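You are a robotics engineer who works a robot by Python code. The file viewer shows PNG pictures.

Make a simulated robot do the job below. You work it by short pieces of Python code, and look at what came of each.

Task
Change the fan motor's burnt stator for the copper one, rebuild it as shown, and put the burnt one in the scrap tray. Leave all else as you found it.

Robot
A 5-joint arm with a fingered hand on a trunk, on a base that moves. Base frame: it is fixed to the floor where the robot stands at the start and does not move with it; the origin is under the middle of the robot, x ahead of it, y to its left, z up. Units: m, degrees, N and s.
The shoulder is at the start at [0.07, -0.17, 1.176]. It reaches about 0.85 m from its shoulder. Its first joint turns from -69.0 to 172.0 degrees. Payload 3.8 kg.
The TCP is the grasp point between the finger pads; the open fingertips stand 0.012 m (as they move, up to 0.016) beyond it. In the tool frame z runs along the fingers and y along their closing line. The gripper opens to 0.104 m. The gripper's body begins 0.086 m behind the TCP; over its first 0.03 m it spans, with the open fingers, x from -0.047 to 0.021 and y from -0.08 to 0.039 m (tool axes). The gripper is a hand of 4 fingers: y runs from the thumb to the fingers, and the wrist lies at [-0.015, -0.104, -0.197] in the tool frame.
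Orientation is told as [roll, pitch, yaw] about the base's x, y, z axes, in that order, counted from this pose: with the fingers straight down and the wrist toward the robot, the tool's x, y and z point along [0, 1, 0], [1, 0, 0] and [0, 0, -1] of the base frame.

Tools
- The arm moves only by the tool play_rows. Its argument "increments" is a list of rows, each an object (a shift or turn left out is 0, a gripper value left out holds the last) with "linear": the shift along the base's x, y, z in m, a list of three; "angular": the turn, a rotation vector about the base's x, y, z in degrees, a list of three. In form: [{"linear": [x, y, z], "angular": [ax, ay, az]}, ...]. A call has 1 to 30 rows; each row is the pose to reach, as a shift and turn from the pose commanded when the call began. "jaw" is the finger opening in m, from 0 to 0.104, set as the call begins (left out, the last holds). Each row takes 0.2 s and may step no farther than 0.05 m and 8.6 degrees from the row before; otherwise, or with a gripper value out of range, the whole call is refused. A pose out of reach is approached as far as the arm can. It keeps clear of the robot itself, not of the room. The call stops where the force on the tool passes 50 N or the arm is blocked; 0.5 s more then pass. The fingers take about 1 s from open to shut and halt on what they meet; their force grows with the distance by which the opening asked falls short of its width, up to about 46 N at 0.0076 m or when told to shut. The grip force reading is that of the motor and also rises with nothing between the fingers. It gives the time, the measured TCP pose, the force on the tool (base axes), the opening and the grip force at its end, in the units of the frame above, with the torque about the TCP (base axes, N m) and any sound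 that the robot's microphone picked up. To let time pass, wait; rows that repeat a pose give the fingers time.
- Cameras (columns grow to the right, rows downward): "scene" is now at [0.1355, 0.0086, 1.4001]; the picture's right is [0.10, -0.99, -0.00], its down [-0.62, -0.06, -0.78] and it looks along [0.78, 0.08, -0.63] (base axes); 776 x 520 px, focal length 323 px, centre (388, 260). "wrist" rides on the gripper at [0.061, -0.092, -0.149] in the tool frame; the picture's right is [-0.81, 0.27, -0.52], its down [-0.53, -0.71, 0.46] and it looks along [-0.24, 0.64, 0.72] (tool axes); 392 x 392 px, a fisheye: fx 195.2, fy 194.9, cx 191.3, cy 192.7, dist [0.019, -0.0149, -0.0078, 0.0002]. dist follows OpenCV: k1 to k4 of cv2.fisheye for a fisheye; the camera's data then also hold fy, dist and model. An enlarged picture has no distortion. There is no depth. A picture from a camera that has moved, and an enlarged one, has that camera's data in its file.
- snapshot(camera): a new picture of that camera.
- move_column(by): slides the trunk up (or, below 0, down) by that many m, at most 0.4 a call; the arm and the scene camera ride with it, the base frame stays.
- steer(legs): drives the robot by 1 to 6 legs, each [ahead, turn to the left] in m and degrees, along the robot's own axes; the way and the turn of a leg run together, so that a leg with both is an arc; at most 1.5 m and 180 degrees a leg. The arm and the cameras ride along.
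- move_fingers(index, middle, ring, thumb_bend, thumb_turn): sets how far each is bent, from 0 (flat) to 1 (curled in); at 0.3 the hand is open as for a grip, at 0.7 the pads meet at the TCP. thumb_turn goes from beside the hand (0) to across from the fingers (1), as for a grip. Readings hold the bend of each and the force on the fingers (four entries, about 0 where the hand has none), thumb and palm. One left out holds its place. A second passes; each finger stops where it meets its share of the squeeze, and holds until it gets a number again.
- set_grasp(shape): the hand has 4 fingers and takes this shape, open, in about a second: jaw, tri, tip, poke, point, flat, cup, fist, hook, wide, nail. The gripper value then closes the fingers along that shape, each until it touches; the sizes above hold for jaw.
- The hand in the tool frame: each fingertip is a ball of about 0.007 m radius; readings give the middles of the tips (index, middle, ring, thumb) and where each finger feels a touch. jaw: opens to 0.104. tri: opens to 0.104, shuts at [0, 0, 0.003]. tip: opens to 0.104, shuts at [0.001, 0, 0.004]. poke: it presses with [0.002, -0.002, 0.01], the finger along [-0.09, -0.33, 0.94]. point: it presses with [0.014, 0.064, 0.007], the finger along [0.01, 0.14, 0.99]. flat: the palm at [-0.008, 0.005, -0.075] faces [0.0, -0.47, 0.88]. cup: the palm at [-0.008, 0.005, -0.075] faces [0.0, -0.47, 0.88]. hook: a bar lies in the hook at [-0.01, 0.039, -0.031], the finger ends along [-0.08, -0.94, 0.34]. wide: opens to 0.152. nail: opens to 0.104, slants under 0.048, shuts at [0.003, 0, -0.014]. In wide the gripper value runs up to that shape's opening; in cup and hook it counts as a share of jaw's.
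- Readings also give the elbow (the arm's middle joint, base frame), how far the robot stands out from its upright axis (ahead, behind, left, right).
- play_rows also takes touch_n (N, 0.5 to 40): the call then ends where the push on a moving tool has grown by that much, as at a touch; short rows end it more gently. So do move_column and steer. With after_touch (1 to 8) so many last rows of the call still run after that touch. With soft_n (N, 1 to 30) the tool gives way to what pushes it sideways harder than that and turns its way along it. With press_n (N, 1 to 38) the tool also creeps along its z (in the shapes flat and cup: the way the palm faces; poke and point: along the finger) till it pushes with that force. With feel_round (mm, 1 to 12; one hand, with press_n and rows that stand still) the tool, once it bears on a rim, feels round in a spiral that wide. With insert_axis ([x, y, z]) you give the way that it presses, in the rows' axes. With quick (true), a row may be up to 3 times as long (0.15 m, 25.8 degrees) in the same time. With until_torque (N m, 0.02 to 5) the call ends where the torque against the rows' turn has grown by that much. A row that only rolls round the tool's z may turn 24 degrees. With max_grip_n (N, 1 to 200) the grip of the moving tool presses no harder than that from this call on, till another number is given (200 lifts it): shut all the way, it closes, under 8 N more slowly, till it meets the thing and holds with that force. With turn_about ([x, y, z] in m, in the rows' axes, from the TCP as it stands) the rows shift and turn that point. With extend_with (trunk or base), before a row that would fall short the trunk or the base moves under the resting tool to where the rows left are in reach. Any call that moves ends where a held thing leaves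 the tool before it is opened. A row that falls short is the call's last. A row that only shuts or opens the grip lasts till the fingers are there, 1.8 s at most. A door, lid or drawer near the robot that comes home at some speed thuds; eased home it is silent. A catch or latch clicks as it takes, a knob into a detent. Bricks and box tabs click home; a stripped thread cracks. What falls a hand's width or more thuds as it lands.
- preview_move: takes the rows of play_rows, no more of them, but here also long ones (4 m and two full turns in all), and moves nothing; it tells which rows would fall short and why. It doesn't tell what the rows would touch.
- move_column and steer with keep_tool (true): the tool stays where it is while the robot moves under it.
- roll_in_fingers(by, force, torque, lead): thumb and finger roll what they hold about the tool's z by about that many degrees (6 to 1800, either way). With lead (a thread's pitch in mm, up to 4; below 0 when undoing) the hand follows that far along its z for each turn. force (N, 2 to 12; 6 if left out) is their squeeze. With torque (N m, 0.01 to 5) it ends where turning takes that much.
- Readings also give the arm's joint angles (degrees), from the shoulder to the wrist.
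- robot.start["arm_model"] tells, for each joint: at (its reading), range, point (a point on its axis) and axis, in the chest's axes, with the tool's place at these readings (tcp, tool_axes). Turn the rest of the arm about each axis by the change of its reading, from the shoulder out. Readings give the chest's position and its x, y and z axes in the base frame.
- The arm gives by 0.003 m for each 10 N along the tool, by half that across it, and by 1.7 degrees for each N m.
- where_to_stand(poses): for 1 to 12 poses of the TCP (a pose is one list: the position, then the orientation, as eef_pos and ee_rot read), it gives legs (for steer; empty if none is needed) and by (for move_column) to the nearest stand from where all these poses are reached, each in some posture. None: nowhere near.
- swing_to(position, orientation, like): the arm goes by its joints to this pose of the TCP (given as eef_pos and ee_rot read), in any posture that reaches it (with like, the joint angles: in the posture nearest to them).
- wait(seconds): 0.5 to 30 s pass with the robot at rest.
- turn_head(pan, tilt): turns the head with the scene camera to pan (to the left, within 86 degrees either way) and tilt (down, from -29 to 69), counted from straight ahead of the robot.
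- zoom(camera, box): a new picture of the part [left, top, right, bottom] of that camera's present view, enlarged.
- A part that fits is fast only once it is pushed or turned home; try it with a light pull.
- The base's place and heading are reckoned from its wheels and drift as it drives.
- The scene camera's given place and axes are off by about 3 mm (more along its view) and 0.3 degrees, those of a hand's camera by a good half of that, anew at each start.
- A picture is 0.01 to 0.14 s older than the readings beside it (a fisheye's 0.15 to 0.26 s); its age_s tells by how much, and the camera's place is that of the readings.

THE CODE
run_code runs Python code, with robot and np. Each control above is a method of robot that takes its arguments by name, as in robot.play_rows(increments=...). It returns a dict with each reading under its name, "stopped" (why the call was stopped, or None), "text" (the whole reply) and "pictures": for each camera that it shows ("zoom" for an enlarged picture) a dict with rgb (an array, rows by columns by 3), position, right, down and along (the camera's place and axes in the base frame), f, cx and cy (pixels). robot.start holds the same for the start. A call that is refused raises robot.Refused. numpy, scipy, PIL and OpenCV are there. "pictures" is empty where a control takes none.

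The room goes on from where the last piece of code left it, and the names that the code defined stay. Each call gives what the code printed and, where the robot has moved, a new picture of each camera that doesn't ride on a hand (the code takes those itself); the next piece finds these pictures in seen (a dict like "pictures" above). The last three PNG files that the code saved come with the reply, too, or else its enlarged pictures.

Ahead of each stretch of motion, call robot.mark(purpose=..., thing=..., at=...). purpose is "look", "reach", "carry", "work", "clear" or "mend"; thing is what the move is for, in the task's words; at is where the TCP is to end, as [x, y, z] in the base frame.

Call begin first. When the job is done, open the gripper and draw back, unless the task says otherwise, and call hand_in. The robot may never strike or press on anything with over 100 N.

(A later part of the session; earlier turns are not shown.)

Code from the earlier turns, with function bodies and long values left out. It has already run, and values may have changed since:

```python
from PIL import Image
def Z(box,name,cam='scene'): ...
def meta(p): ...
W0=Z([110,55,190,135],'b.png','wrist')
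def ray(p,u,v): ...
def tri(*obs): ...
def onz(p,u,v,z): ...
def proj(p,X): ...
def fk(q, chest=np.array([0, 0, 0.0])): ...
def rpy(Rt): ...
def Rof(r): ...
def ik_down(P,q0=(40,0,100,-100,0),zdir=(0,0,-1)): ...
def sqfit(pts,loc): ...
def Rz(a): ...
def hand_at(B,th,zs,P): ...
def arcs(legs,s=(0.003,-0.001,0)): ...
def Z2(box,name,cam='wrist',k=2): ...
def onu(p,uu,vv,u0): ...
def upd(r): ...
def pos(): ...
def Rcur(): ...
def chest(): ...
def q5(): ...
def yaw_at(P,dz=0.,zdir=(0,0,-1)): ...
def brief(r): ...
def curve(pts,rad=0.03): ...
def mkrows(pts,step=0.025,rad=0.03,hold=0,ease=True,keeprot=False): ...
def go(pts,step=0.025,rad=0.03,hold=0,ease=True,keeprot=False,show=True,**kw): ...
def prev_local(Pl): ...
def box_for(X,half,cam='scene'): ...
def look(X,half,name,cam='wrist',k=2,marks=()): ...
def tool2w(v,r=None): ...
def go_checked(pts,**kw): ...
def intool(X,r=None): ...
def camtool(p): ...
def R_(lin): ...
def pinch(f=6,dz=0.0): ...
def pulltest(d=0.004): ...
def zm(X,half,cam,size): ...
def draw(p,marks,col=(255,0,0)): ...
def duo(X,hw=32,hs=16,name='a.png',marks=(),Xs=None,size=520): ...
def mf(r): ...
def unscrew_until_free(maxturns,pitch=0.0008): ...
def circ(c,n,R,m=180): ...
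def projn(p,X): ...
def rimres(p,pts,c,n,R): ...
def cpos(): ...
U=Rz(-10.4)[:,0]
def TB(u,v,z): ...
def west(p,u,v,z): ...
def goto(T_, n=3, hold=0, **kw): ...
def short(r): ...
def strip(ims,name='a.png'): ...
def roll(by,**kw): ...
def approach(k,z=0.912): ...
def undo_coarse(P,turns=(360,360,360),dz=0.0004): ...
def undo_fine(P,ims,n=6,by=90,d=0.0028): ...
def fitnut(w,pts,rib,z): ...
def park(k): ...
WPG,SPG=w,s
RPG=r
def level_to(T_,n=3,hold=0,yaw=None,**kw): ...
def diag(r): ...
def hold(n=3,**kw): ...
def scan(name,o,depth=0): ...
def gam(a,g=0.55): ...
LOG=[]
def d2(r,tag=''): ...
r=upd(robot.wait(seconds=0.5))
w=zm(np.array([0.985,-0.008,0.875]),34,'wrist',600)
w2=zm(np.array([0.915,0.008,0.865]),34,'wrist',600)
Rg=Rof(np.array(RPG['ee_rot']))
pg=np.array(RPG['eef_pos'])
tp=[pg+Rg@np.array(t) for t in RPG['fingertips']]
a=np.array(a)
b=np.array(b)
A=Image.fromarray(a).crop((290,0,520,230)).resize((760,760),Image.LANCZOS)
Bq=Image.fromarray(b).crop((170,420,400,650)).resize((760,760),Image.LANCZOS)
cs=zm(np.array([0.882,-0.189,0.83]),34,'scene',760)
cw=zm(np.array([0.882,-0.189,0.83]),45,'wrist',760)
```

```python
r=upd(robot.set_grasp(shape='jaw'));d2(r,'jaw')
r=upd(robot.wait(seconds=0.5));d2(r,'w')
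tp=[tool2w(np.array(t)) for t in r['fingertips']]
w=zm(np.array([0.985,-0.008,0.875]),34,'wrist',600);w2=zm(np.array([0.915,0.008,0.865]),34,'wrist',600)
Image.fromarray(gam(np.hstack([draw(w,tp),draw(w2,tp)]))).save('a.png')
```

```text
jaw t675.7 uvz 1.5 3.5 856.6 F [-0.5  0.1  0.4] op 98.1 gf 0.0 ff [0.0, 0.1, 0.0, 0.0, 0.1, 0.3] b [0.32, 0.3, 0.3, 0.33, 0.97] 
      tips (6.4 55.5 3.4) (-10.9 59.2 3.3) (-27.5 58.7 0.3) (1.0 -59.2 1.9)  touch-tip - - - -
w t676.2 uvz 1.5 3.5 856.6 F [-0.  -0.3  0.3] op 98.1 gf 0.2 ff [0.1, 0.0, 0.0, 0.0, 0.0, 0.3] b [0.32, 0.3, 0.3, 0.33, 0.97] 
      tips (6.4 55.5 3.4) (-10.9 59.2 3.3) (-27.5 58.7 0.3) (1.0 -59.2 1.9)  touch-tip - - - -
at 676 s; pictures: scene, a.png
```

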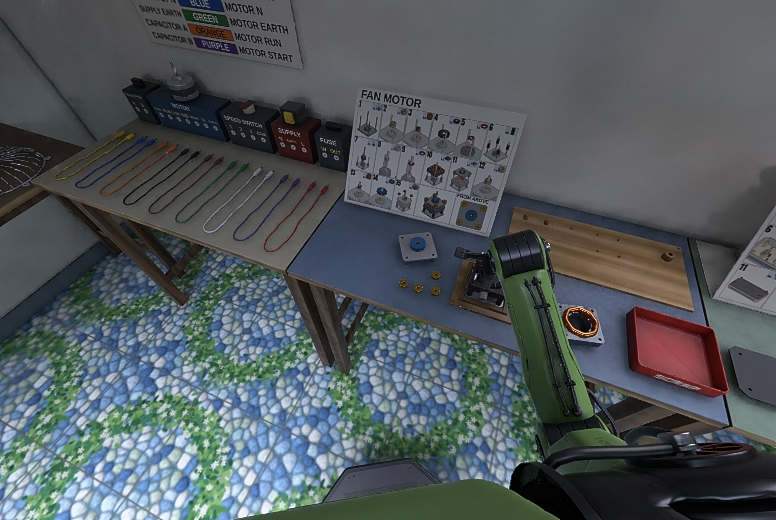

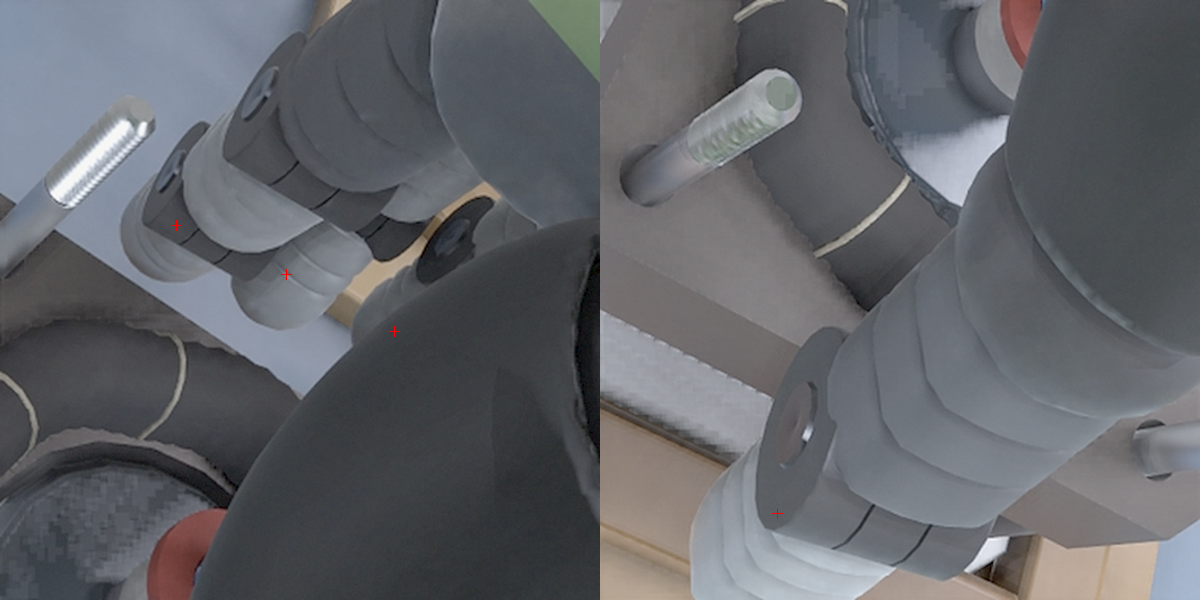

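```python
wn=robot.snapshot(camera='wrist')['pictures']['wrist']
print(W0['rgb'].shape, robot.start['pictures'].keys())
w0=robot.start['pictures']['wrist']['rgb'] if 'wrist' in robot.start['pictures'] else W0['rgb']
def cr(a): return np.array(Image.fromarray(a).crop((150,130,300,330)).resize((600,800),Image.LANCZOS))
Image.fromarray(gam(np.hstack([cr(w0),cr(wn['rgb'])]),0.6)).save('a.png')
```

```text
(392, 392, 3) dict_keys(['scene', 'wrist'])
at 676 s; pictures: a.png
```

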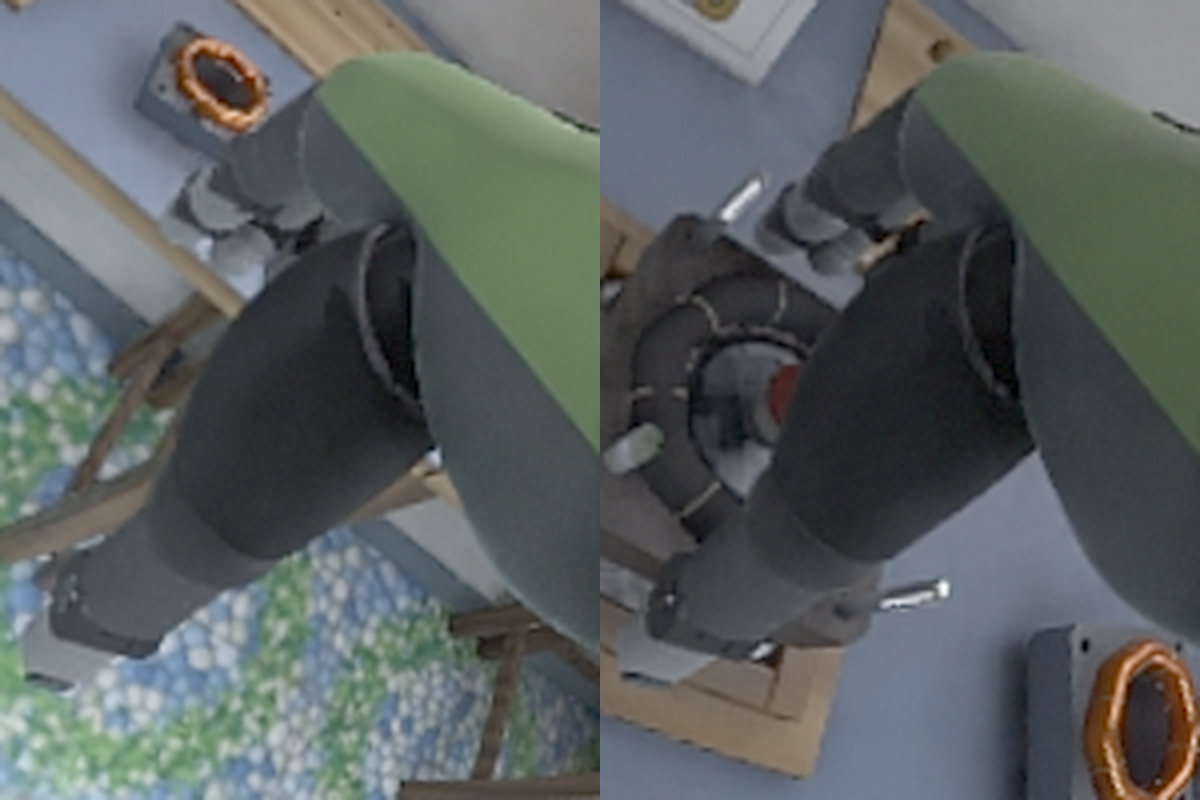

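```python
r=upd(robot.move_fingers(index=0.41,middle=0.41,ring=0.41,thumb_bend=0.41));d2(r,'mf41')
for i in range(2):
    r=upd(robot.wait(seconds=0.5));d2(r,'w%d'%i);print(r['force'],r['wrist_torque'])
```

```text
mf41 t677.3 uvz 1.4 3.6 856.8 F [-0.5  0.   0.6] op 85.9 gf 0.6 ff [0.0, 0.1, 0.0, 0.0, 0.8, 0.2] b [0.33, 0.41, 0.4, 0.42, 0.97] 
      tips (5.8 53.0 3.9) (-11.8 44.7 4.3) (-28.0 45.6 -0.4) (2.7 -48.0 2.9)  touch-tip - - - (-0.4 6.9 0.5)
w0 t677.8 uvz 1.2 3.6 856.9 F [-1.3  0.5  0.8] op 85.7 gf 0.3 ff [0.0, 0.1, 0.0, 0.0, 0.0, 0.2] b [0.33, 0.4, 0.4, 0.4, 0.98] 
      tips (5.6 54.0 4.4) (-10.7 45.9 3.8) (-28.0 45.6 -0.4) (2.7 -47.0 2.9)  touch-tip - - - -
[-0.9, 0.3, 0.2] [0.0, 0.01, -0.02]
w1 t678.3 uvz 1.4 3.6 856.7 F [-0.6 -0.2  0.3] op 85.4 gf 0.9 ff [0.0, 0.3, 0.0, 0.0, 0.9, 0.4] b [0.33, 0.4, 0.4, 0.41, 0.98] 
      tips (5.6 54.0 4.4) (-10.7 45.9 3.8) (-28.0 45.6 -0.4) (2.1 -46.2 2.1)  touch-tip - (0.9 -6.1 0.7) - (0.2 5.0 0.5)
[-0.5, 0.7, -0.2] [0.0, 0.02, 0.01]
at 678 s; pictures: scene
```

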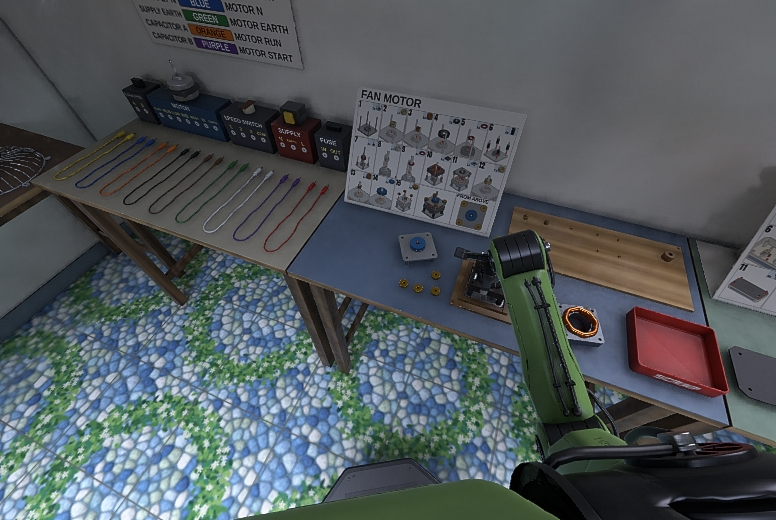

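```python
ims=[]
for i in range(4):
    r=upd(robot.wait(seconds=0.5));d2(r,'w%d'%i)
    z_=robot.zoom(camera='wrist',box=[180,130,260,210])['pictures']['zoom']['rgb']
    ims.append(np.array(Image.fromarray(z_).resize((500,500),Image.LANCZOS)))
Image.fromarray(gam(np.vstack([np.hstack(ims[:2]),np.hstack(ims[2:])]),0.6)).save('a.png')
print(r['text'])
```

```text
w0 t678.8 uvz 1.3 3.7 856.9 F [-0.8  0.2  0.7] op 86.2 gf 0.4 ff [0.1, 0.0, 0.0, 0.1, 0.1, 0.2] b [0.33, 0.4, 0.4, 0.42, 0.98] 
      tips (5.6 54.0 4.4) (-11.6 46.4 4.1) (-28.0 45.6 -0.4) (1.1 -46.5 3.5)  touch-tip - - - -
w1 t679.3 uvz 1.3 3.5 856.8 F [ 0.1 -0.2  0.6] op 85.4 gf 0.6 ff [0.1, 0.2, 0.1, 0.0, 0.9, 0.3] b [0.33, 0.41, 0.4, 0.41, 0.98] 
      tips (5.6 54.0 4.4) (-10.7 45.2 4.4) (-28.0 45.6 -0.4) (1.0 -45.9 3.3)  touch-tip - - - (1.1 3.2 0.0)
w2 t679.8 uvz 1.4 3.6 856.6 F [-0.8  0.   0.8] op 84.8 gf 0.3 ff [0.0, 0.0, 0.1, 0.1, 0.6, 0.4] b [0.33, 0.41, 0.4, 0.4, 0.98] 
      tips (5.6 54.0 4.4) (-10.7 45.2 4.4) (-28.0 45.6 -0.4) (1.0 -45.9 3.3)  touch-tip - - - (0.7 4.0 -0.2)
w3 t680.3 uvz 0.8 4.9 857.6 F [-1.9  0.1  2.2] op 85.7 gf 0.0 ff [0.0, 0.0, 0.1, 0.1, 0.0, 0.1] b [0.33, 0.4, 0.4, 0.42, 0.98] 
      tips (5.6 54.0 4.4) (-10.9 45.8 4.5) (-28.0 45.6 -0.4) (2.1 -46.8 2.9)  touch-tip - - - -
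t: 680.3
eef_pos: [0.9497, 0.0027, 0.8576]
ee_rot: [0.0, -0.1, -10.7]
force: [-0.2, -1.0, 1.3]
mean force: [-1.93, 0.08, 2.22]
wrist_torque: [0.03, -0.01, -0.02]
opening: 0.0857
grasp_force: 0.0
shape: fingers
bend: [0.33, 0.4, 0.4, 0.42, 0.98]
finger forces: [0.0, 0.0, 0.1, 0.1, 0.0, 0.1]
fingertips: [[0.0056, 0.054, 0.0044], [-0.0109, 0.0458, 0.0045], [-0.028, 0.0456, -0.0004], [0.0021, -0.0468, 0.0029]]
joint angles: [9.8, 19.1, 0.0, 114.5, 0.0, -92.4, 32.3]
elbow: [0.6176, -0.1037, 0.925]
trunk travel left (down, up): [-0.688, 0.252]
robot x, y, heading: [0.3781, 0.1086, 19.3]
stands out: [0.565, 0.272, 0.309, 0.357]
chest position: [0.3787, 0.1099, 1.2358]
chest axes: [[0.9433, 0.332, 0.0006], [-0.332, 0.9433, -0.0002], [-0.0007, 0.0, 1.0]]
head pan, tilt: [-8.0, 52.0]
at 680 s; pictures: scene, a.png
```

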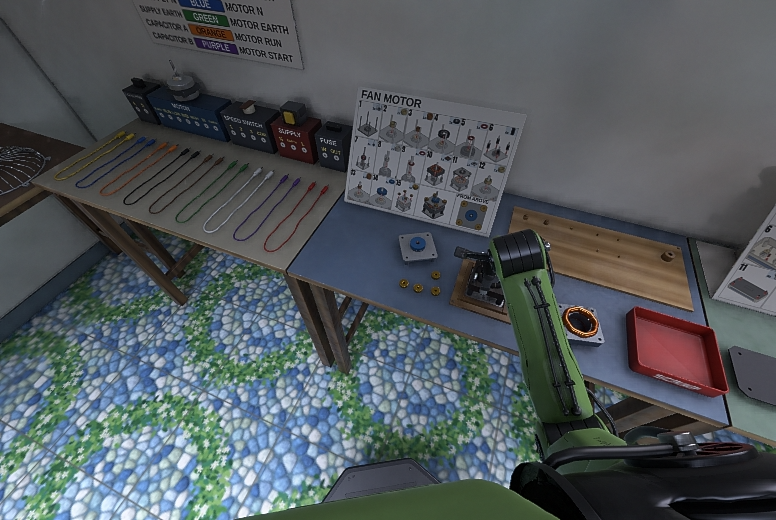

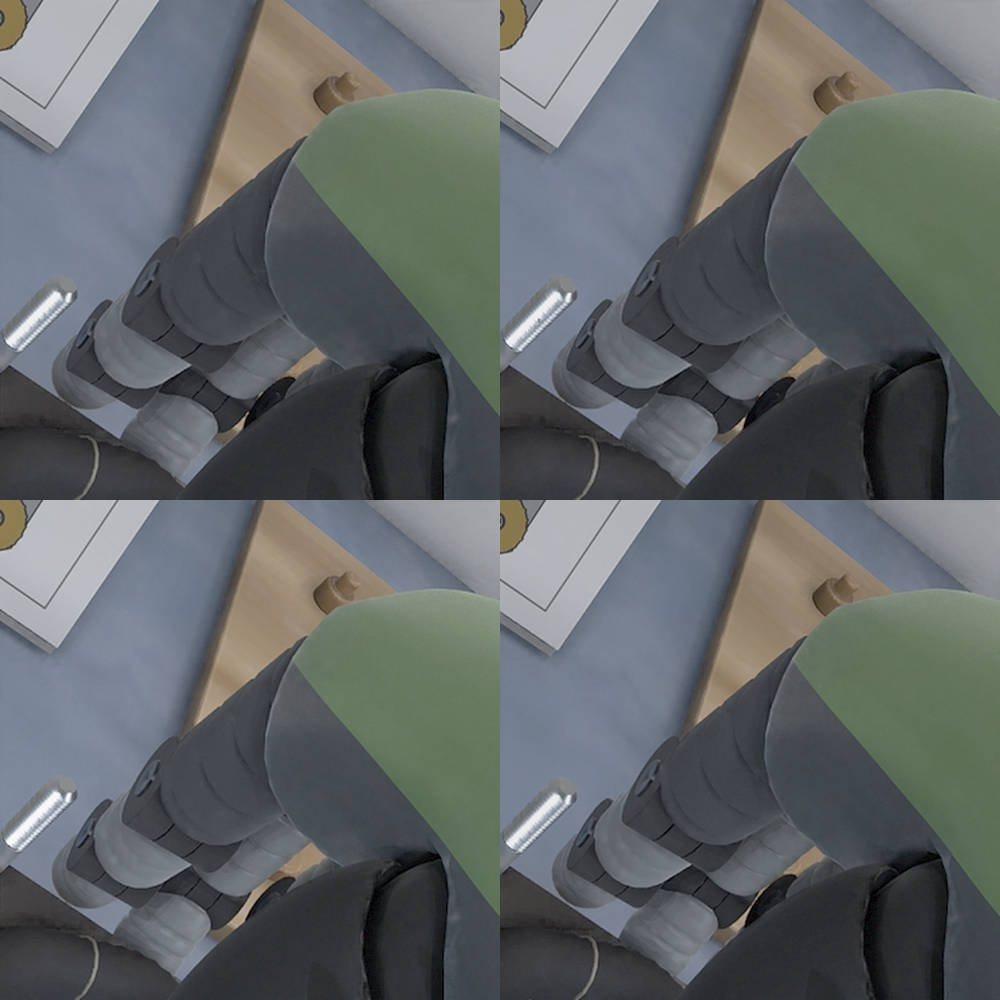

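```python
r=upd(robot.move_fingers(index=0.42));d2(r,'idx')
for i in range(2):
    r=upd(robot.wait(seconds=0.5));d2(r,'w%d'%i);print(r['force'],r['wrist_torque'])
```

```text
idx t681.7 uvz 1.3 4.5 857.4 F [-0.3 -0.1  0.9] op 83.9 gf 0.1 ff [0.0, 0.2, 0.1, 0.0, 0.7, 0.0] b [0.33, 0.41, 0.4, 0.43, 0.98] 
      tips (5.6 53.8 5.4) (-11.6 44.5 2.4) (-28.0 45.6 -0.4) (1.3 -45.5 3.2)  touch-tip - - - (-0.6 3.4 0.8)
w0 t682.2 uvz 2.6 4.3 857.6 F [-0.4  0.2  1.6] op 85.0 gf 0.7 ff [0.1, 0.0, 0.0, 0.0, 0.1, 0.4] b [0.34, 0.4, 0.4, 0.41, 0.97] 
      tips (5.8 51.2 4.1) (-10.9 46.4 4.3) (-28.0 45.6 -0.4) (2.5 -48.4 2.2)  touch-tip - - - -
[0.0, -0.5, 0.4] [-0.01, -0.02, 0.03]
w1 t682.7 uvz 2.4 4.4 857.6 F [-0.3 -0.1  1. ] op 85.6 gf 0.4 ff [0.0, 0.1, 0.1, 0.1, 0.1, 0.3] b [0.33, 0.4, 0.4, 0.41, 0.97] 
      tips (5.2 52.2 4.9) (-10.9 46.4 4.3) (-28.0 45.6 -0.4) (2.5 -48.4 2.2)  touch-tip - - - -
[-0.1, 0.1, 0.3] [0.01, 0.0, 0.05]
at 683 s; pictures: scene
```

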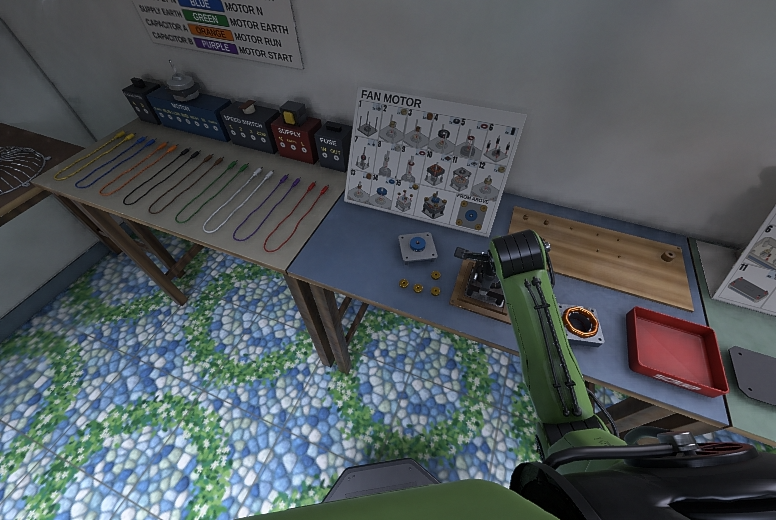

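```python
r=upd(robot.move_fingers(index=0.18));d2(r,'idx')
for i in range(2):
    r=upd(robot.wait(seconds=0.5));d2(r,'w%d'%i);print(r['force'],r['wrist_torque'])
z_=robot.zoom(camera='wrist',box=[170,120,270,220])['pictures']['zoom']['rgb'];Image.fromarray(gam(z_,0.6)).resize((700,700),Image.LANCZOS).save('a.png')
```

```text
idx t683.5 uvz 2.5 4.5 857.7 F [-0.2 -0.4  0.9] op 107.1 gf 0.2 ff [0.0, 0.0, 0.0, 0.0, 0.0, 0.4] b [0.19, 0.4, 0.4, 0.41, 0.97] 
      tips (8.0 73.5 -3.9) (-10.9 46.4 4.3) (-28.0 45.6 -0.4) (3.3 -48.0 2.7)  touch-tip - - - -
w0 t684.0 uvz 2.4 4.5 857.6 F [-0.   0.1  0.9] op 106.4 gf 0.8 ff [0.0, 0.7, 0.2, 0.0, 1.1, 0.4] b [0.19, 0.4, 0.4, 0.44, 0.97] 
      tips (8.0 73.5 -3.9) (-10.9 46.4 4.3) (-28.0 45.6 -0.4) (2.2 -47.2 3.0)  touch-tip - (0.1 -6.3 0.7) - (-0.1 5.5 0.0)
[-0.5, -0.5, 1.3] [0.03, 0.01, -0.02]
w1 t684.5 uvz 2.4 4.7 857.7 F [-0.   0.2  0.6] op 105.2 gf 0.2 ff [0.0, 0.1, 0.1, 0.0, 0.1, 0.2] b [0.19, 0.41, 0.4, 0.43, 0.98] 
      tips (8.0 73.5 -3.9) (-10.4 44.3 4.6) (-28.0 45.6 -0.4) (2.2 -46.7 2.7)  touch-tip - - - -
[-1.6, 0.6, 1.4] [-0.02, -0.05, -0.02]
at 685 s; pictures: scene, a.png
```

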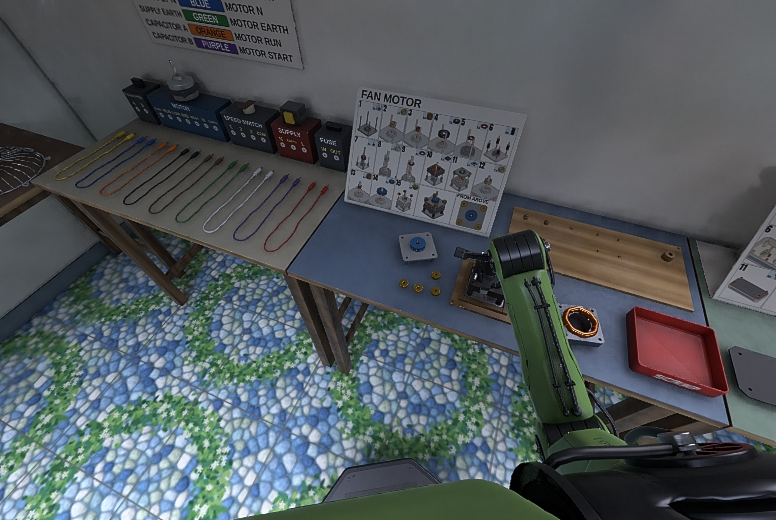

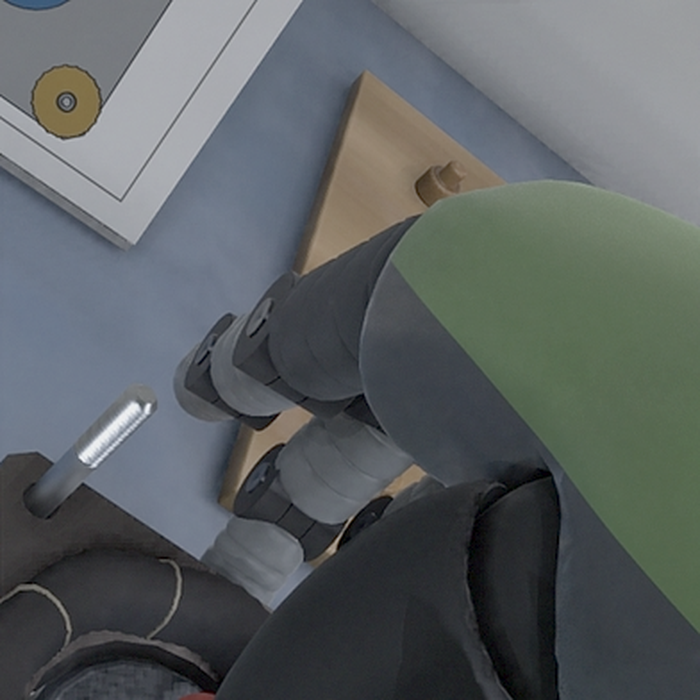

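```python
d=np.array([0.0,0,0.0032])
r=upd(robot.play_rows(increments=[R_(d*0.5),R_(d),R_(d)]));d2(r,'up3')
for i in range(4):
    r=upd(robot.wait(seconds=0.5));d2(r,'w%d'%i);print(r['force'],r['wrist_torque'])
```

```text
up3 t685.3 uvz 0.5 4.4 857.1 F [ 0.2 -0.1  0. ] op 105.5 gf 0.6 ff [0.0, 0.3, 0.1, 0.1, 0.1, 0.1] b [0.19, 0.41, 0.4, 0.42, 0.97] stopped in row 1: the held thing left the tool; the commanded pose is now the measured one
      tips (8.0 73.5 -3.9) (-10.3 45.1 3.9) (-28.0 45.6 -0.4) (2.2 -46.7 2.7)  touch-tip - (-0.6 -4.5 -0.1) - -
w0 t685.8 uvz 0.5 4.4 857.1 F [ 0.2 -0.1 -0.2] op 105.4 gf 0.7 ff [0.1, 0.2, 0.1, 0.0, 0.4, 0.0] b [0.19, 0.41, 0.4, 0.42, 0.97] 
      tips (8.0 73.5 -3.9) (-10.3 45.1 3.9) (-28.0 45.6 -0.4) (2.2 -46.7 2.7)  touch-tip - (-0.7 -4.8 0.3) - -
[-0.1, -0.4, 0.8] [0.01, 0.01, 0.03]
w1 t686.3 uvz 0.6 4.4 857.2 F [ 0.4 -0.3  0.3] op 105.5 gf 0.3 ff [0.0, 0.7, 0.1, 0.0, 0.7, 0.0] b [0.19, 0.41, 0.4, 0.42, 0.97] 
      tips (8.0 73.5 -3.9) (-10.3 45.1 3.9) (-28.0 45.6 -0.4) (3.7 -47.3 2.8)  touch-tip - (-0.5 -5.7 -0.2) - (-0.6 5.4 0.3)
[-0.4, 0.8, 0.3] [0.02, 0.0, 0.01]
w2 t686.8 uvz 0.4 4.4 857.3 F [-0.5  0.   0. ] op 104.6 gf 0.1 ff [0.0, 0.1, 0.1, 0.0, 0.0, 0.0] b [0.19, 0.41, 0.4, 0.43, 0.98] 
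      tips (8.0 73.5 -3.9) (-9.2 45.1 3.9) (-28.0 45.6 -0.4) (0.5 -45.1 3.3)  touch-tip - - - -
[-0.4, 1.0, 0.6] [0.01, -0.02, 0.0]
w3 t687.4 uvz 0.5 4.4 857.2 F [-0.1  0.2 -0.2] op 106.6 gf 0.2 ff [0.1, 0.1, 0.0, 0.1, 0.1, 0.0] b [0.19, 0.4, 0.4, 0.4, 0.98] 
      tips (8.0 73.5 -3.9) (-11.1 46.4 3.8) (-28.0 45.6 -0.4) (0.8 -46.6 3.4)  touch-tip - - - -
[-0.4, -0.7, -0.3] [0.0, -0.01, -0.01]
at 687 s; pictures: scene
```

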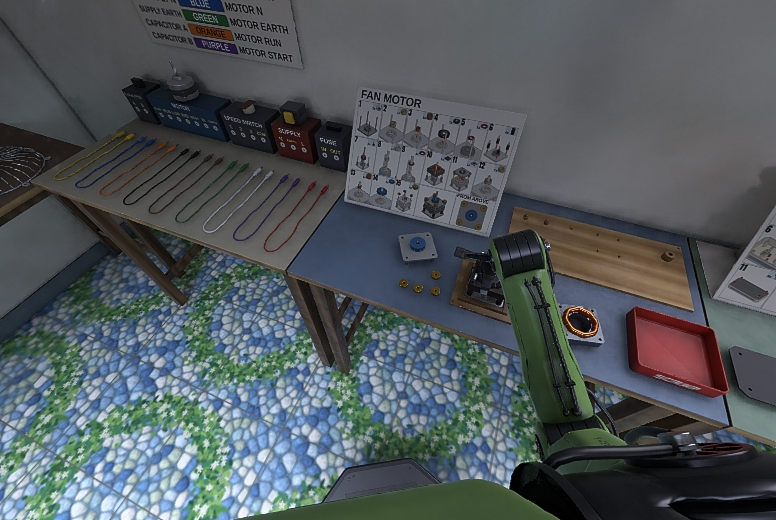

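```python
d=np.array([0.0,0,0.0042])
r=upd(robot.play_rows(increments=[R_(d*0.5),R_(d),R_(d)]));d2(r,'up3')
for i in range(4):
    r=upd(robot.wait(seconds=0.5));d2(r,'w%d'%i);print(r['force'],r['wrist_torque'])
```

```text
up3 t688.5 uvz 0.4 5.6 862.4 F [-0.8 -0.4  4.8] op 105.4 gf 0.4 ff [0.1, 0.1, 0.1, 0.1, 0.2, 0.0] b [0.19, 0.41, 0.41, 0.4, 0.98] 
      tips (8.0 73.5 -3.9) (-9.3 44.5 4.6) (-28.0 45.6 -0.4) (1.9 -45.6 3.5)  touch-tip - - - -
w0 t689.0 uvz 1.0 6.3 866.0 F [ 0.3 -0.3  7.4] op 105.7 gf 0.0 ff [0.1, 0.2, 0.1, 0.0, 0.1, 0.0] b [0.19, 0.4, 0.41, 0.4, 0.97] 
      tips (7.5 73.9 -4.8) (-11.7 45.9 3.6) (-28.0 45.6 -0.4) (1.4 -45.5 3.1)  touch-tip - - - -
[-0.2, 0.1, 4.8] [-0.07, 0.1, 0.0]
w1 t689.5 uvz -0.3 4.7 863.5 F [0.3 0.1 3.4] op 106.7 gf 0.0 ff [0.0, 0.2, 0.1, 0.0, 0.1, 0.0] b [0.19, 0.4, 0.41, 0.42, 0.97] 
      tips (7.5 73.9 -4.8) (-11.6 45.7 3.1) (-28.0 45.6 -0.4) (3.0 -46.4 2.7)  touch-tip - - - -
[-0.5, -0.2, 3.4] [0.0, -0.02, -0.02]
w2 t690.0 uvz -0.3 7.1 864.8 F [ 0.1 -0.2  2.2] op 106.0 gf 0.6 ff [0.0, 0.1, 0.1, 0.0, 0.1, 0.1] b [0.19, 0.41, 0.41, 0.44, 0.97] 
      tips (7.5 73.9 -4.8) (-11.2 45.2 3.9) (-28.0 45.6 -0.4) (1.5 -47.2 3.3)  touch-tip - - - -
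[0.9, -0.5, 7.4] [0.02, 0.07, 0.01]
w3 t690.5 uvz -0.4 7.3 865.3 F [ 0.7 -0.1  7. ] op 106.0 gf 0.1 ff [0.0, 0.1, 0.0, 0.0, 0.0, 0.1] b [0.19, 0.4, 0.41, 0.43, 0.97] 
      tips (7.5 73.9 -4.8) (-11.1 46.1 4.2) (-28.0 45.6 -0.4) (2.7 -46.8 3.0)  touch-tip - - - -
[0.1, 0.8, 4.4] [-0.03, 0.07, 0.04]
at 691 s; pictures: scene
```

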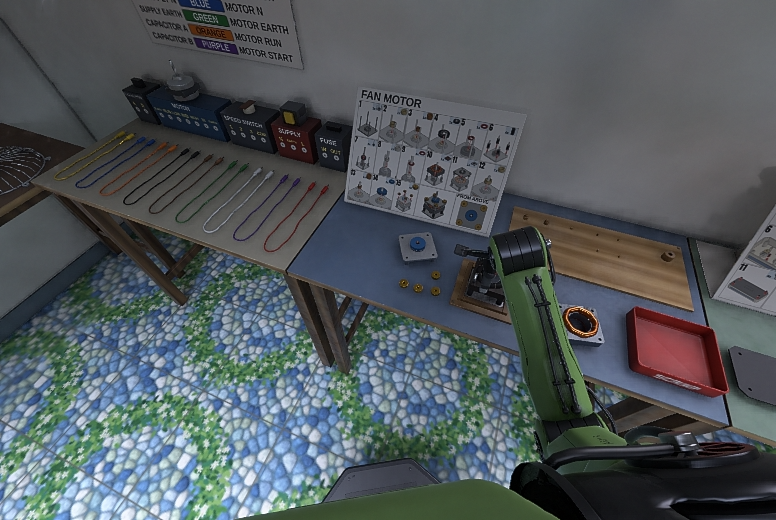

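```python
ims=[]
bx=[int(round(b)) for b in box_for(np.array([0.925,0.012,0.862]),22,'scene')]
for i in range(6):
    if i: r=upd(robot.wait(seconds=0.5));d2(r,'w%d'%i)
    z_=robot.zoom(camera='scene',box=bx)['pictures']['zoom']['rgb'][:,128:648]
    ims.append(z_)
Image.fromarray(gam(np.vstack([np.hstack(ims[:3]),np.hstack(ims[3:])]),0.6)).save('a.png')
r=upd(robot.play_rows(increments=[R_([0,0,0])]*1,jaw=0.098,max_grip_n=8));d2(r,'open')
```

```text
w1 t691.1 uvz 0.3 4.8 864.0 F [-0.3  0.3  6.3] op 105.5 gf 0.1 ff [0.0, 0.1, 0.0, 0.1, 0.0, 0.0] b [0.19, 0.4, 0.41, 0.44, 0.97] 
      tips (7.5 73.9 -4.8) (-11.1 46.1 4.2) (-28.0 45.6 -0.4) (2.7 -45.6 3.2)  touch-tip - - - -
w2 t691.6 uvz 0.3 4.7 863.8 F [-0.1 -0.4  6.8] op 105.5 gf 0.0 ff [0.1, 0.0, 0.1, 0.1, 0.0, 0.0] b [0.19, 0.4, 0.41, 0.44, 0.97] 
      tips (7.5 73.9 -4.8) (-11.1 46.1 4.2) (-28.0 45.6 -0.4) (2.7 -45.6 3.2)  touch-tip - - - -
w3 t692.1 uvz 0.3 4.7 863.7 F [-0.3 -0.1  6.7] op 105.5 gf 0.2 ff [0.1, 0.1, 0.1, 0.1, 0.1, 0.1] b [0.19, 0.4, 0.41, 0.44, 0.97] 
      tips (7.5 73.9 -4.8) (-11.1 46.1 4.2) (-28.0 45.6 -0.4) (2.7 -45.6 3.2)  touch-tip - - - -
w4 t692.6 uvz 0.3 4.7 863.7 F [ 0.1 -0.   6.6] op 105.5 gf 0.0 ff [0.1, 0.0, 0.0, 0.1, 0.1, 0.1] b [0.19, 0.4, 0.41, 0.44, 0.97] 
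      tips (7.5 73.9 -4.8) (-11.1 46.1 4.2) (-28.0 45.6 -0.4) (2.7 -45.6 3.2)  touch-tip - - - -
w5 t693.1 uvz 0.2 4.7 863.7 F [ 0.  -0.1  6.2] op 105.5 gf 0.2 ff [0.0, 0.0, 0.0, 0.0, 0.0, 0.1] b [0.19, 0.4, 0.41, 0.44, 0.97] 
      tips (7.5 73.9 -4.8) (-11.1 46.1 4.2) (-28.0 45.6 -0.4) (2.7 -45.6 3.2)  touch-tip - - - -
open t693.9 uvz 1.2 5.0 860.8 F [0.3 0.3 1.9] op 97.7 gf 0.1 ff [0.0, 0.0, 0.0, 0.0, 0.0, 0.0] b [0.34, 0.32, 0.32, 0.32, 0.97] 
      tips (5.6 52.2 4.8) (-11.0 56.3 4.3) (-27.8 57.0 0.8) (-0.4 -57.2 1.3)  touch-tip - - - -
at 694 s; pictures: scene, a.png
```

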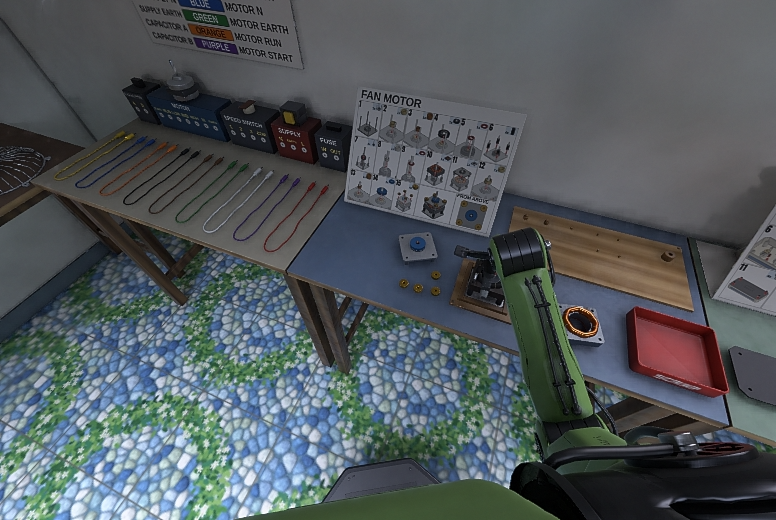

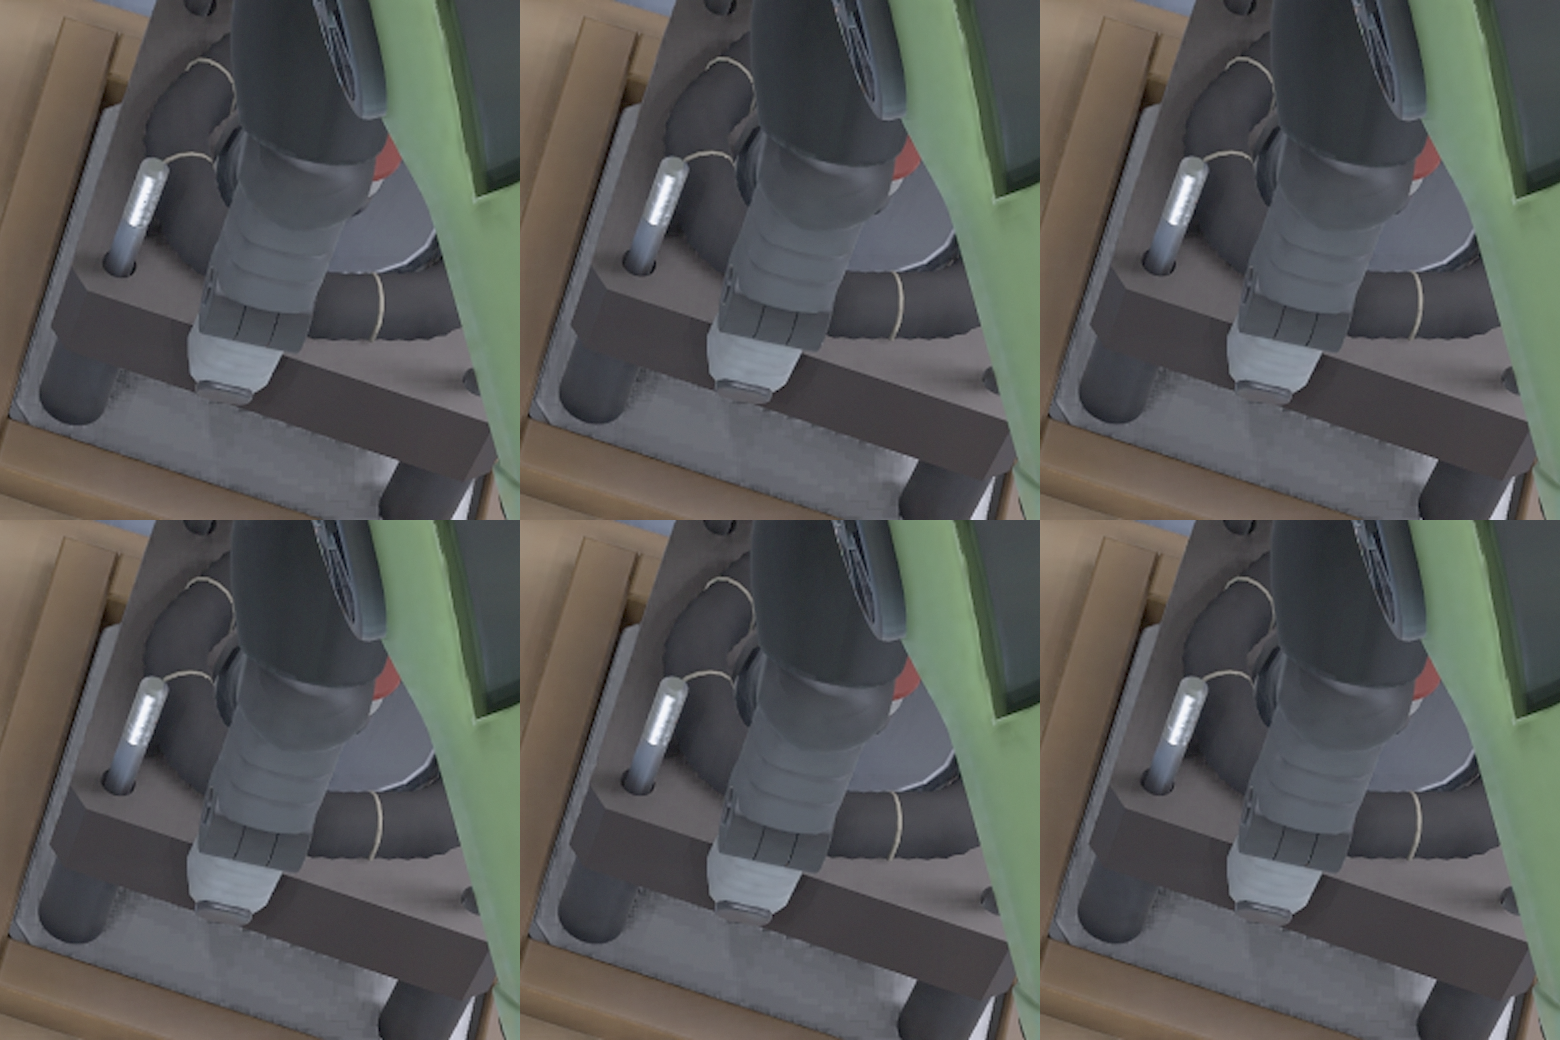

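```python
for tag,r_ in LOG[-12:]:
    print(tag,r_['t'],r_['force'],r_.get('mean force'),r_['wrist_torque'],r_['ee_rot'],r_['chest position'])
r=upd(robot.wait(seconds=1.0));d2(r,'w');print(r['force'],r['wrist_torque'])
w,s=duo(np.array([0.948,-0.002,0.86]),70,36,size=700)
Image.fromarray(gam(np.array(Image.open('a.png')),0.6)).save('a.png')
```

```text
w3 687.4 [-0.4, -0.7, -0.3] [-0.11, 0.19, -0.2] [0.0, -0.01, -0.01] [0.0, -0.1, -10.7] [0.3793, 0.1096, 1.2353]
up3 688.5 [-0.8, -0.4, 4.8] None [0.0, 0.08, -0.03] [-0.1, -0.2, -10.8] [0.3791, 0.1097, 1.2354]
w0 689.0 [-0.2, 0.1, 4.8] [0.26, -0.31, 7.36] [-0.07, 0.1, 0.0] [-0.1, -0.1, -10.8] [0.3783, 0.1089, 1.2353]
w1 689.5 [-0.5, -0.2, 3.4] [0.34, 0.13, 3.44] [0.0, -0.02, -0.02] [-0.2, -0.1, -10.8] [0.3786, 0.1089, 1.2352]
w2 690.0 [0.9, -0.5, 7.4] [0.1, -0.17, 2.22] [0.02, 0.07, 0.01] [-0.1, -0.2, -10.8] [0.3784, 0.1088, 1.2353]
w3 690.5 [0.1, 0.8, 4.4] [0.7, -0.07, 7.01] [-0.03, 0.07, 0.04] [-0.2, -0.1, -10.8] [0.3784, 0.1089, 1.2352]
w1 691.1 [-0.5, 0.7, 8.7] [-0.31, 0.27, 6.27] [0.01, 0.07, -0.02] [-0.2, -0.1, -10.8] [0.3781, 0.1089, 1.2352]
w2 691.6 [-0.1, -1.0, 4.3] [-0.14, -0.42, 6.77] [-0.03, 0.07, 0.04] [-0.2, -0.1, -10.8] [0.3781, 0.1089, 1.2352]
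w3 692.1 [-0.7, 0.4, 7.7] [-0.27, -0.08, 6.71] [0.0, 0.12, 0.01] [-0.2, -0.1, -10.8] [0.3781, 0.1089, 1.2352]
w4 692.6 [0.3, 0.9, 4.7] [0.09, -0.03, 6.61] [-0.02, 0.07, 0.0] [-0.2, -0.1, -10.8] [0.3781, 0.1089, 1.2352]
w5 693.1 [0.3, -0.1, 8.5] [0.03, -0.12, 6.25] [-0.01, 0.09, 0.01] [-0.2, -0.1, -10.8] [0.3781, 0.1089, 1.2352]
open 693.9 [0.2, -0.3, -0.1] [0.32, 0.28, 1.93] [0.01, 0.0, 0.0] [-0.2, -0.1, -10.8] [0.3788, 0.1088, 1.2352]
w t694.9 uvz 1.6 5.1 861.2 F [-0.1 -0.2  0. ] op 97.2 gf 0.1 ff [0.0, 0.0, 0.1, 0.1, 0.0, 0.1] b [0.34, 0.32, 0.32, 0.32, 0.97] 
      tips (5.6 52.2 4.8) (-11.0 56.3 4.3) (-27.8 57.0 0.8) (-0.4 -57.2 1.3)  touch-tip - - - -
[-0.4, 0.2, -0.4] [-0.03, -0.02, 0.02]
at 695 s; pictures: scene, a.png
```

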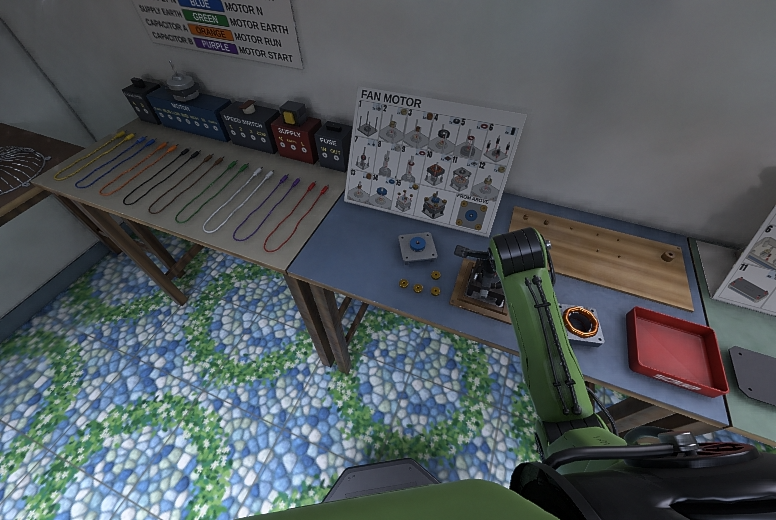

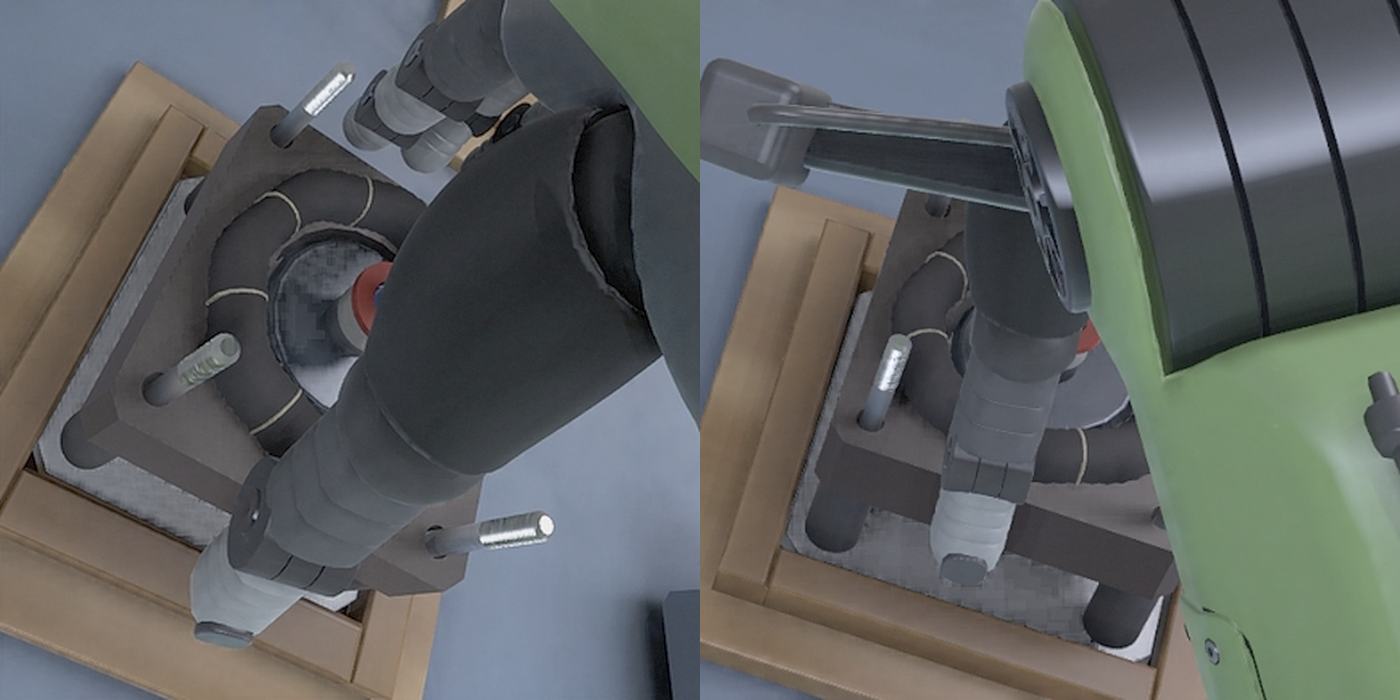

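```python
def fs(r,tag=''):
    LOG.append((tag,{k:v for k,v in r.items() if k not in('pictures',)}))
    tp=np.array(r['fingertips'])*1e3
    print(tag,r['t'],'bend',r['bend'],'op %.1f'%(r['opening']*1e3),'tipgap %.1f'%(np.linalg.norm(tp[0]-tp[3])-15),'y',tp[:,1].round(1),'z',tp[:,2].round(1),'ff',r['finger forces'],'F',mf(r))
    return r
d=np.array([-0.0008*U[0],-0.0008*U[1],-0.0045])
r=upd(robot.play_rows(increments=[R_(d*0.5),R_(d),R_(d)]));d2(r,'down')
for b in (0.12,0.2,0.26,0.30):
    r=upd(robot.move_fingers(index=b));fs(r,'i%.2f'%b)
```

```text
down t695.7 uvz -0.0 5.1 857.7 F [ 0.5  0.  -0.3] op 97.2 gf 0.0 ff [0.1, 0.0, 0.1, 0.0, 0.0, 0.5] b [0.34, 0.32, 0.32, 0.32, 0.97] 
      tips (5.6 52.2 4.8) (-11.0 56.3 4.3) (-27.8 57.0 0.8) (-0.4 -57.2 1.3)  touch-tip - - - -
i0.12 696.8 bend [0.35, 0.32, 0.32, 0.33, 0.97] op 91.6 tipgap 92.7 y [ 50.2  56.3  57.  -57.2] z [6.1 4.3 0.8 1.3] ff [0.4, 0.1, 0.1, 0.0, 0.0, 0.5] F [ 0.43 -0.34  0.71]
i0.20 697.7 bend [0.35, 0.32, 0.32, 0.33, 0.97] op 91.6 tipgap 92.7 y [ 50.2  56.3  57.  -57.2] z [6.1 4.3 0.8 1.3] ff [0.3, 0.0, 0.1, 0.0, 0.0, 0.5] F [ 0.8  -0.02  1.1 ]
i0.26 698.6 bend [0.35, 0.32, 0.32, 0.33, 0.97] op 91.3 tipgap 91.9 y [ 49.4  56.3  57.  -57.2] z [5.5 4.3 0.8 1.3] ff [0.1, 0.0, 0.0, 0.0, 0.1, 0.4] F [ 0.67 -0.48  0.99]
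i0.30 699.5 bend [0.35, 0.32, 0.32, 0.33, 0.97] op 91.3 tipgap 91.9 y [ 49.4  56.3  57.  -57.2] z [5.5 4.3 0.8 1.3] ff [0.0, 0.0, 0.0, 0.0, 0.0, 0.4] F [ 0.5  -0.13  1.17]
at 700 s; pictures: scene
```

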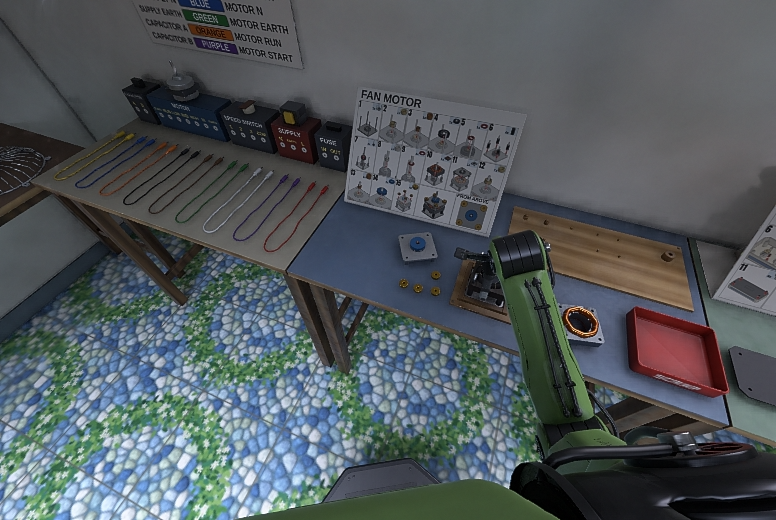

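```python
r=upd(robot.play_rows(increments=[R_([0,0,0])],max_grip_n=200));fs(r,'200')
r=upd(robot.move_fingers(index=0.05));fs(r,'i0.05')
r=upd(robot.wait(seconds=0.5));fs(r,'w')
z_=robot.zoom(camera='wrist',box=[170,110,270,210])['pictures']['zoom']['rgb'];Image.fromarray(gam(z_,0.6)).resize((600,600),Image.LANCZOS).save('a.png')
```

```text
200 699.8 bend [0.34, 0.32, 0.32, 0.33, 0.97] op 92.2 tipgap 92.5 y [ 50.1  56.3  57.  -57.2] z [4.1 4.3 0.8 1.3] ff [0.0, 0.0, 0.1, 0.0, 0.0, 0.4] F [ 0.71 -0.23  1.26]
i0.05 701.1 bend [0.12, 0.32, 0.32, 0.33, 0.97] op 124.6 tipgap 124.3 y [ 81.2  56.3  57.  -57.2] z [-10.1   4.3   0.8   1.3] ff [0.0, 0.0, 0.0, 0.0, 0.0, 0.6] F [ 0.09 -0.04  0.56]
w 701.6 bend [0.05, 0.32, 0.32, 0.33, 0.97] op 134.9 tipgap 134.8 y [ 90.9  56.3  57.  -57.2] z [-18.    4.3   0.8   1.3] ff [0.0, 0.0, 0.1, 0.0, 0.0, 0.6] F [ 0.   -0.32  0.72]
at 702 s; pictures: scene, a.png
```

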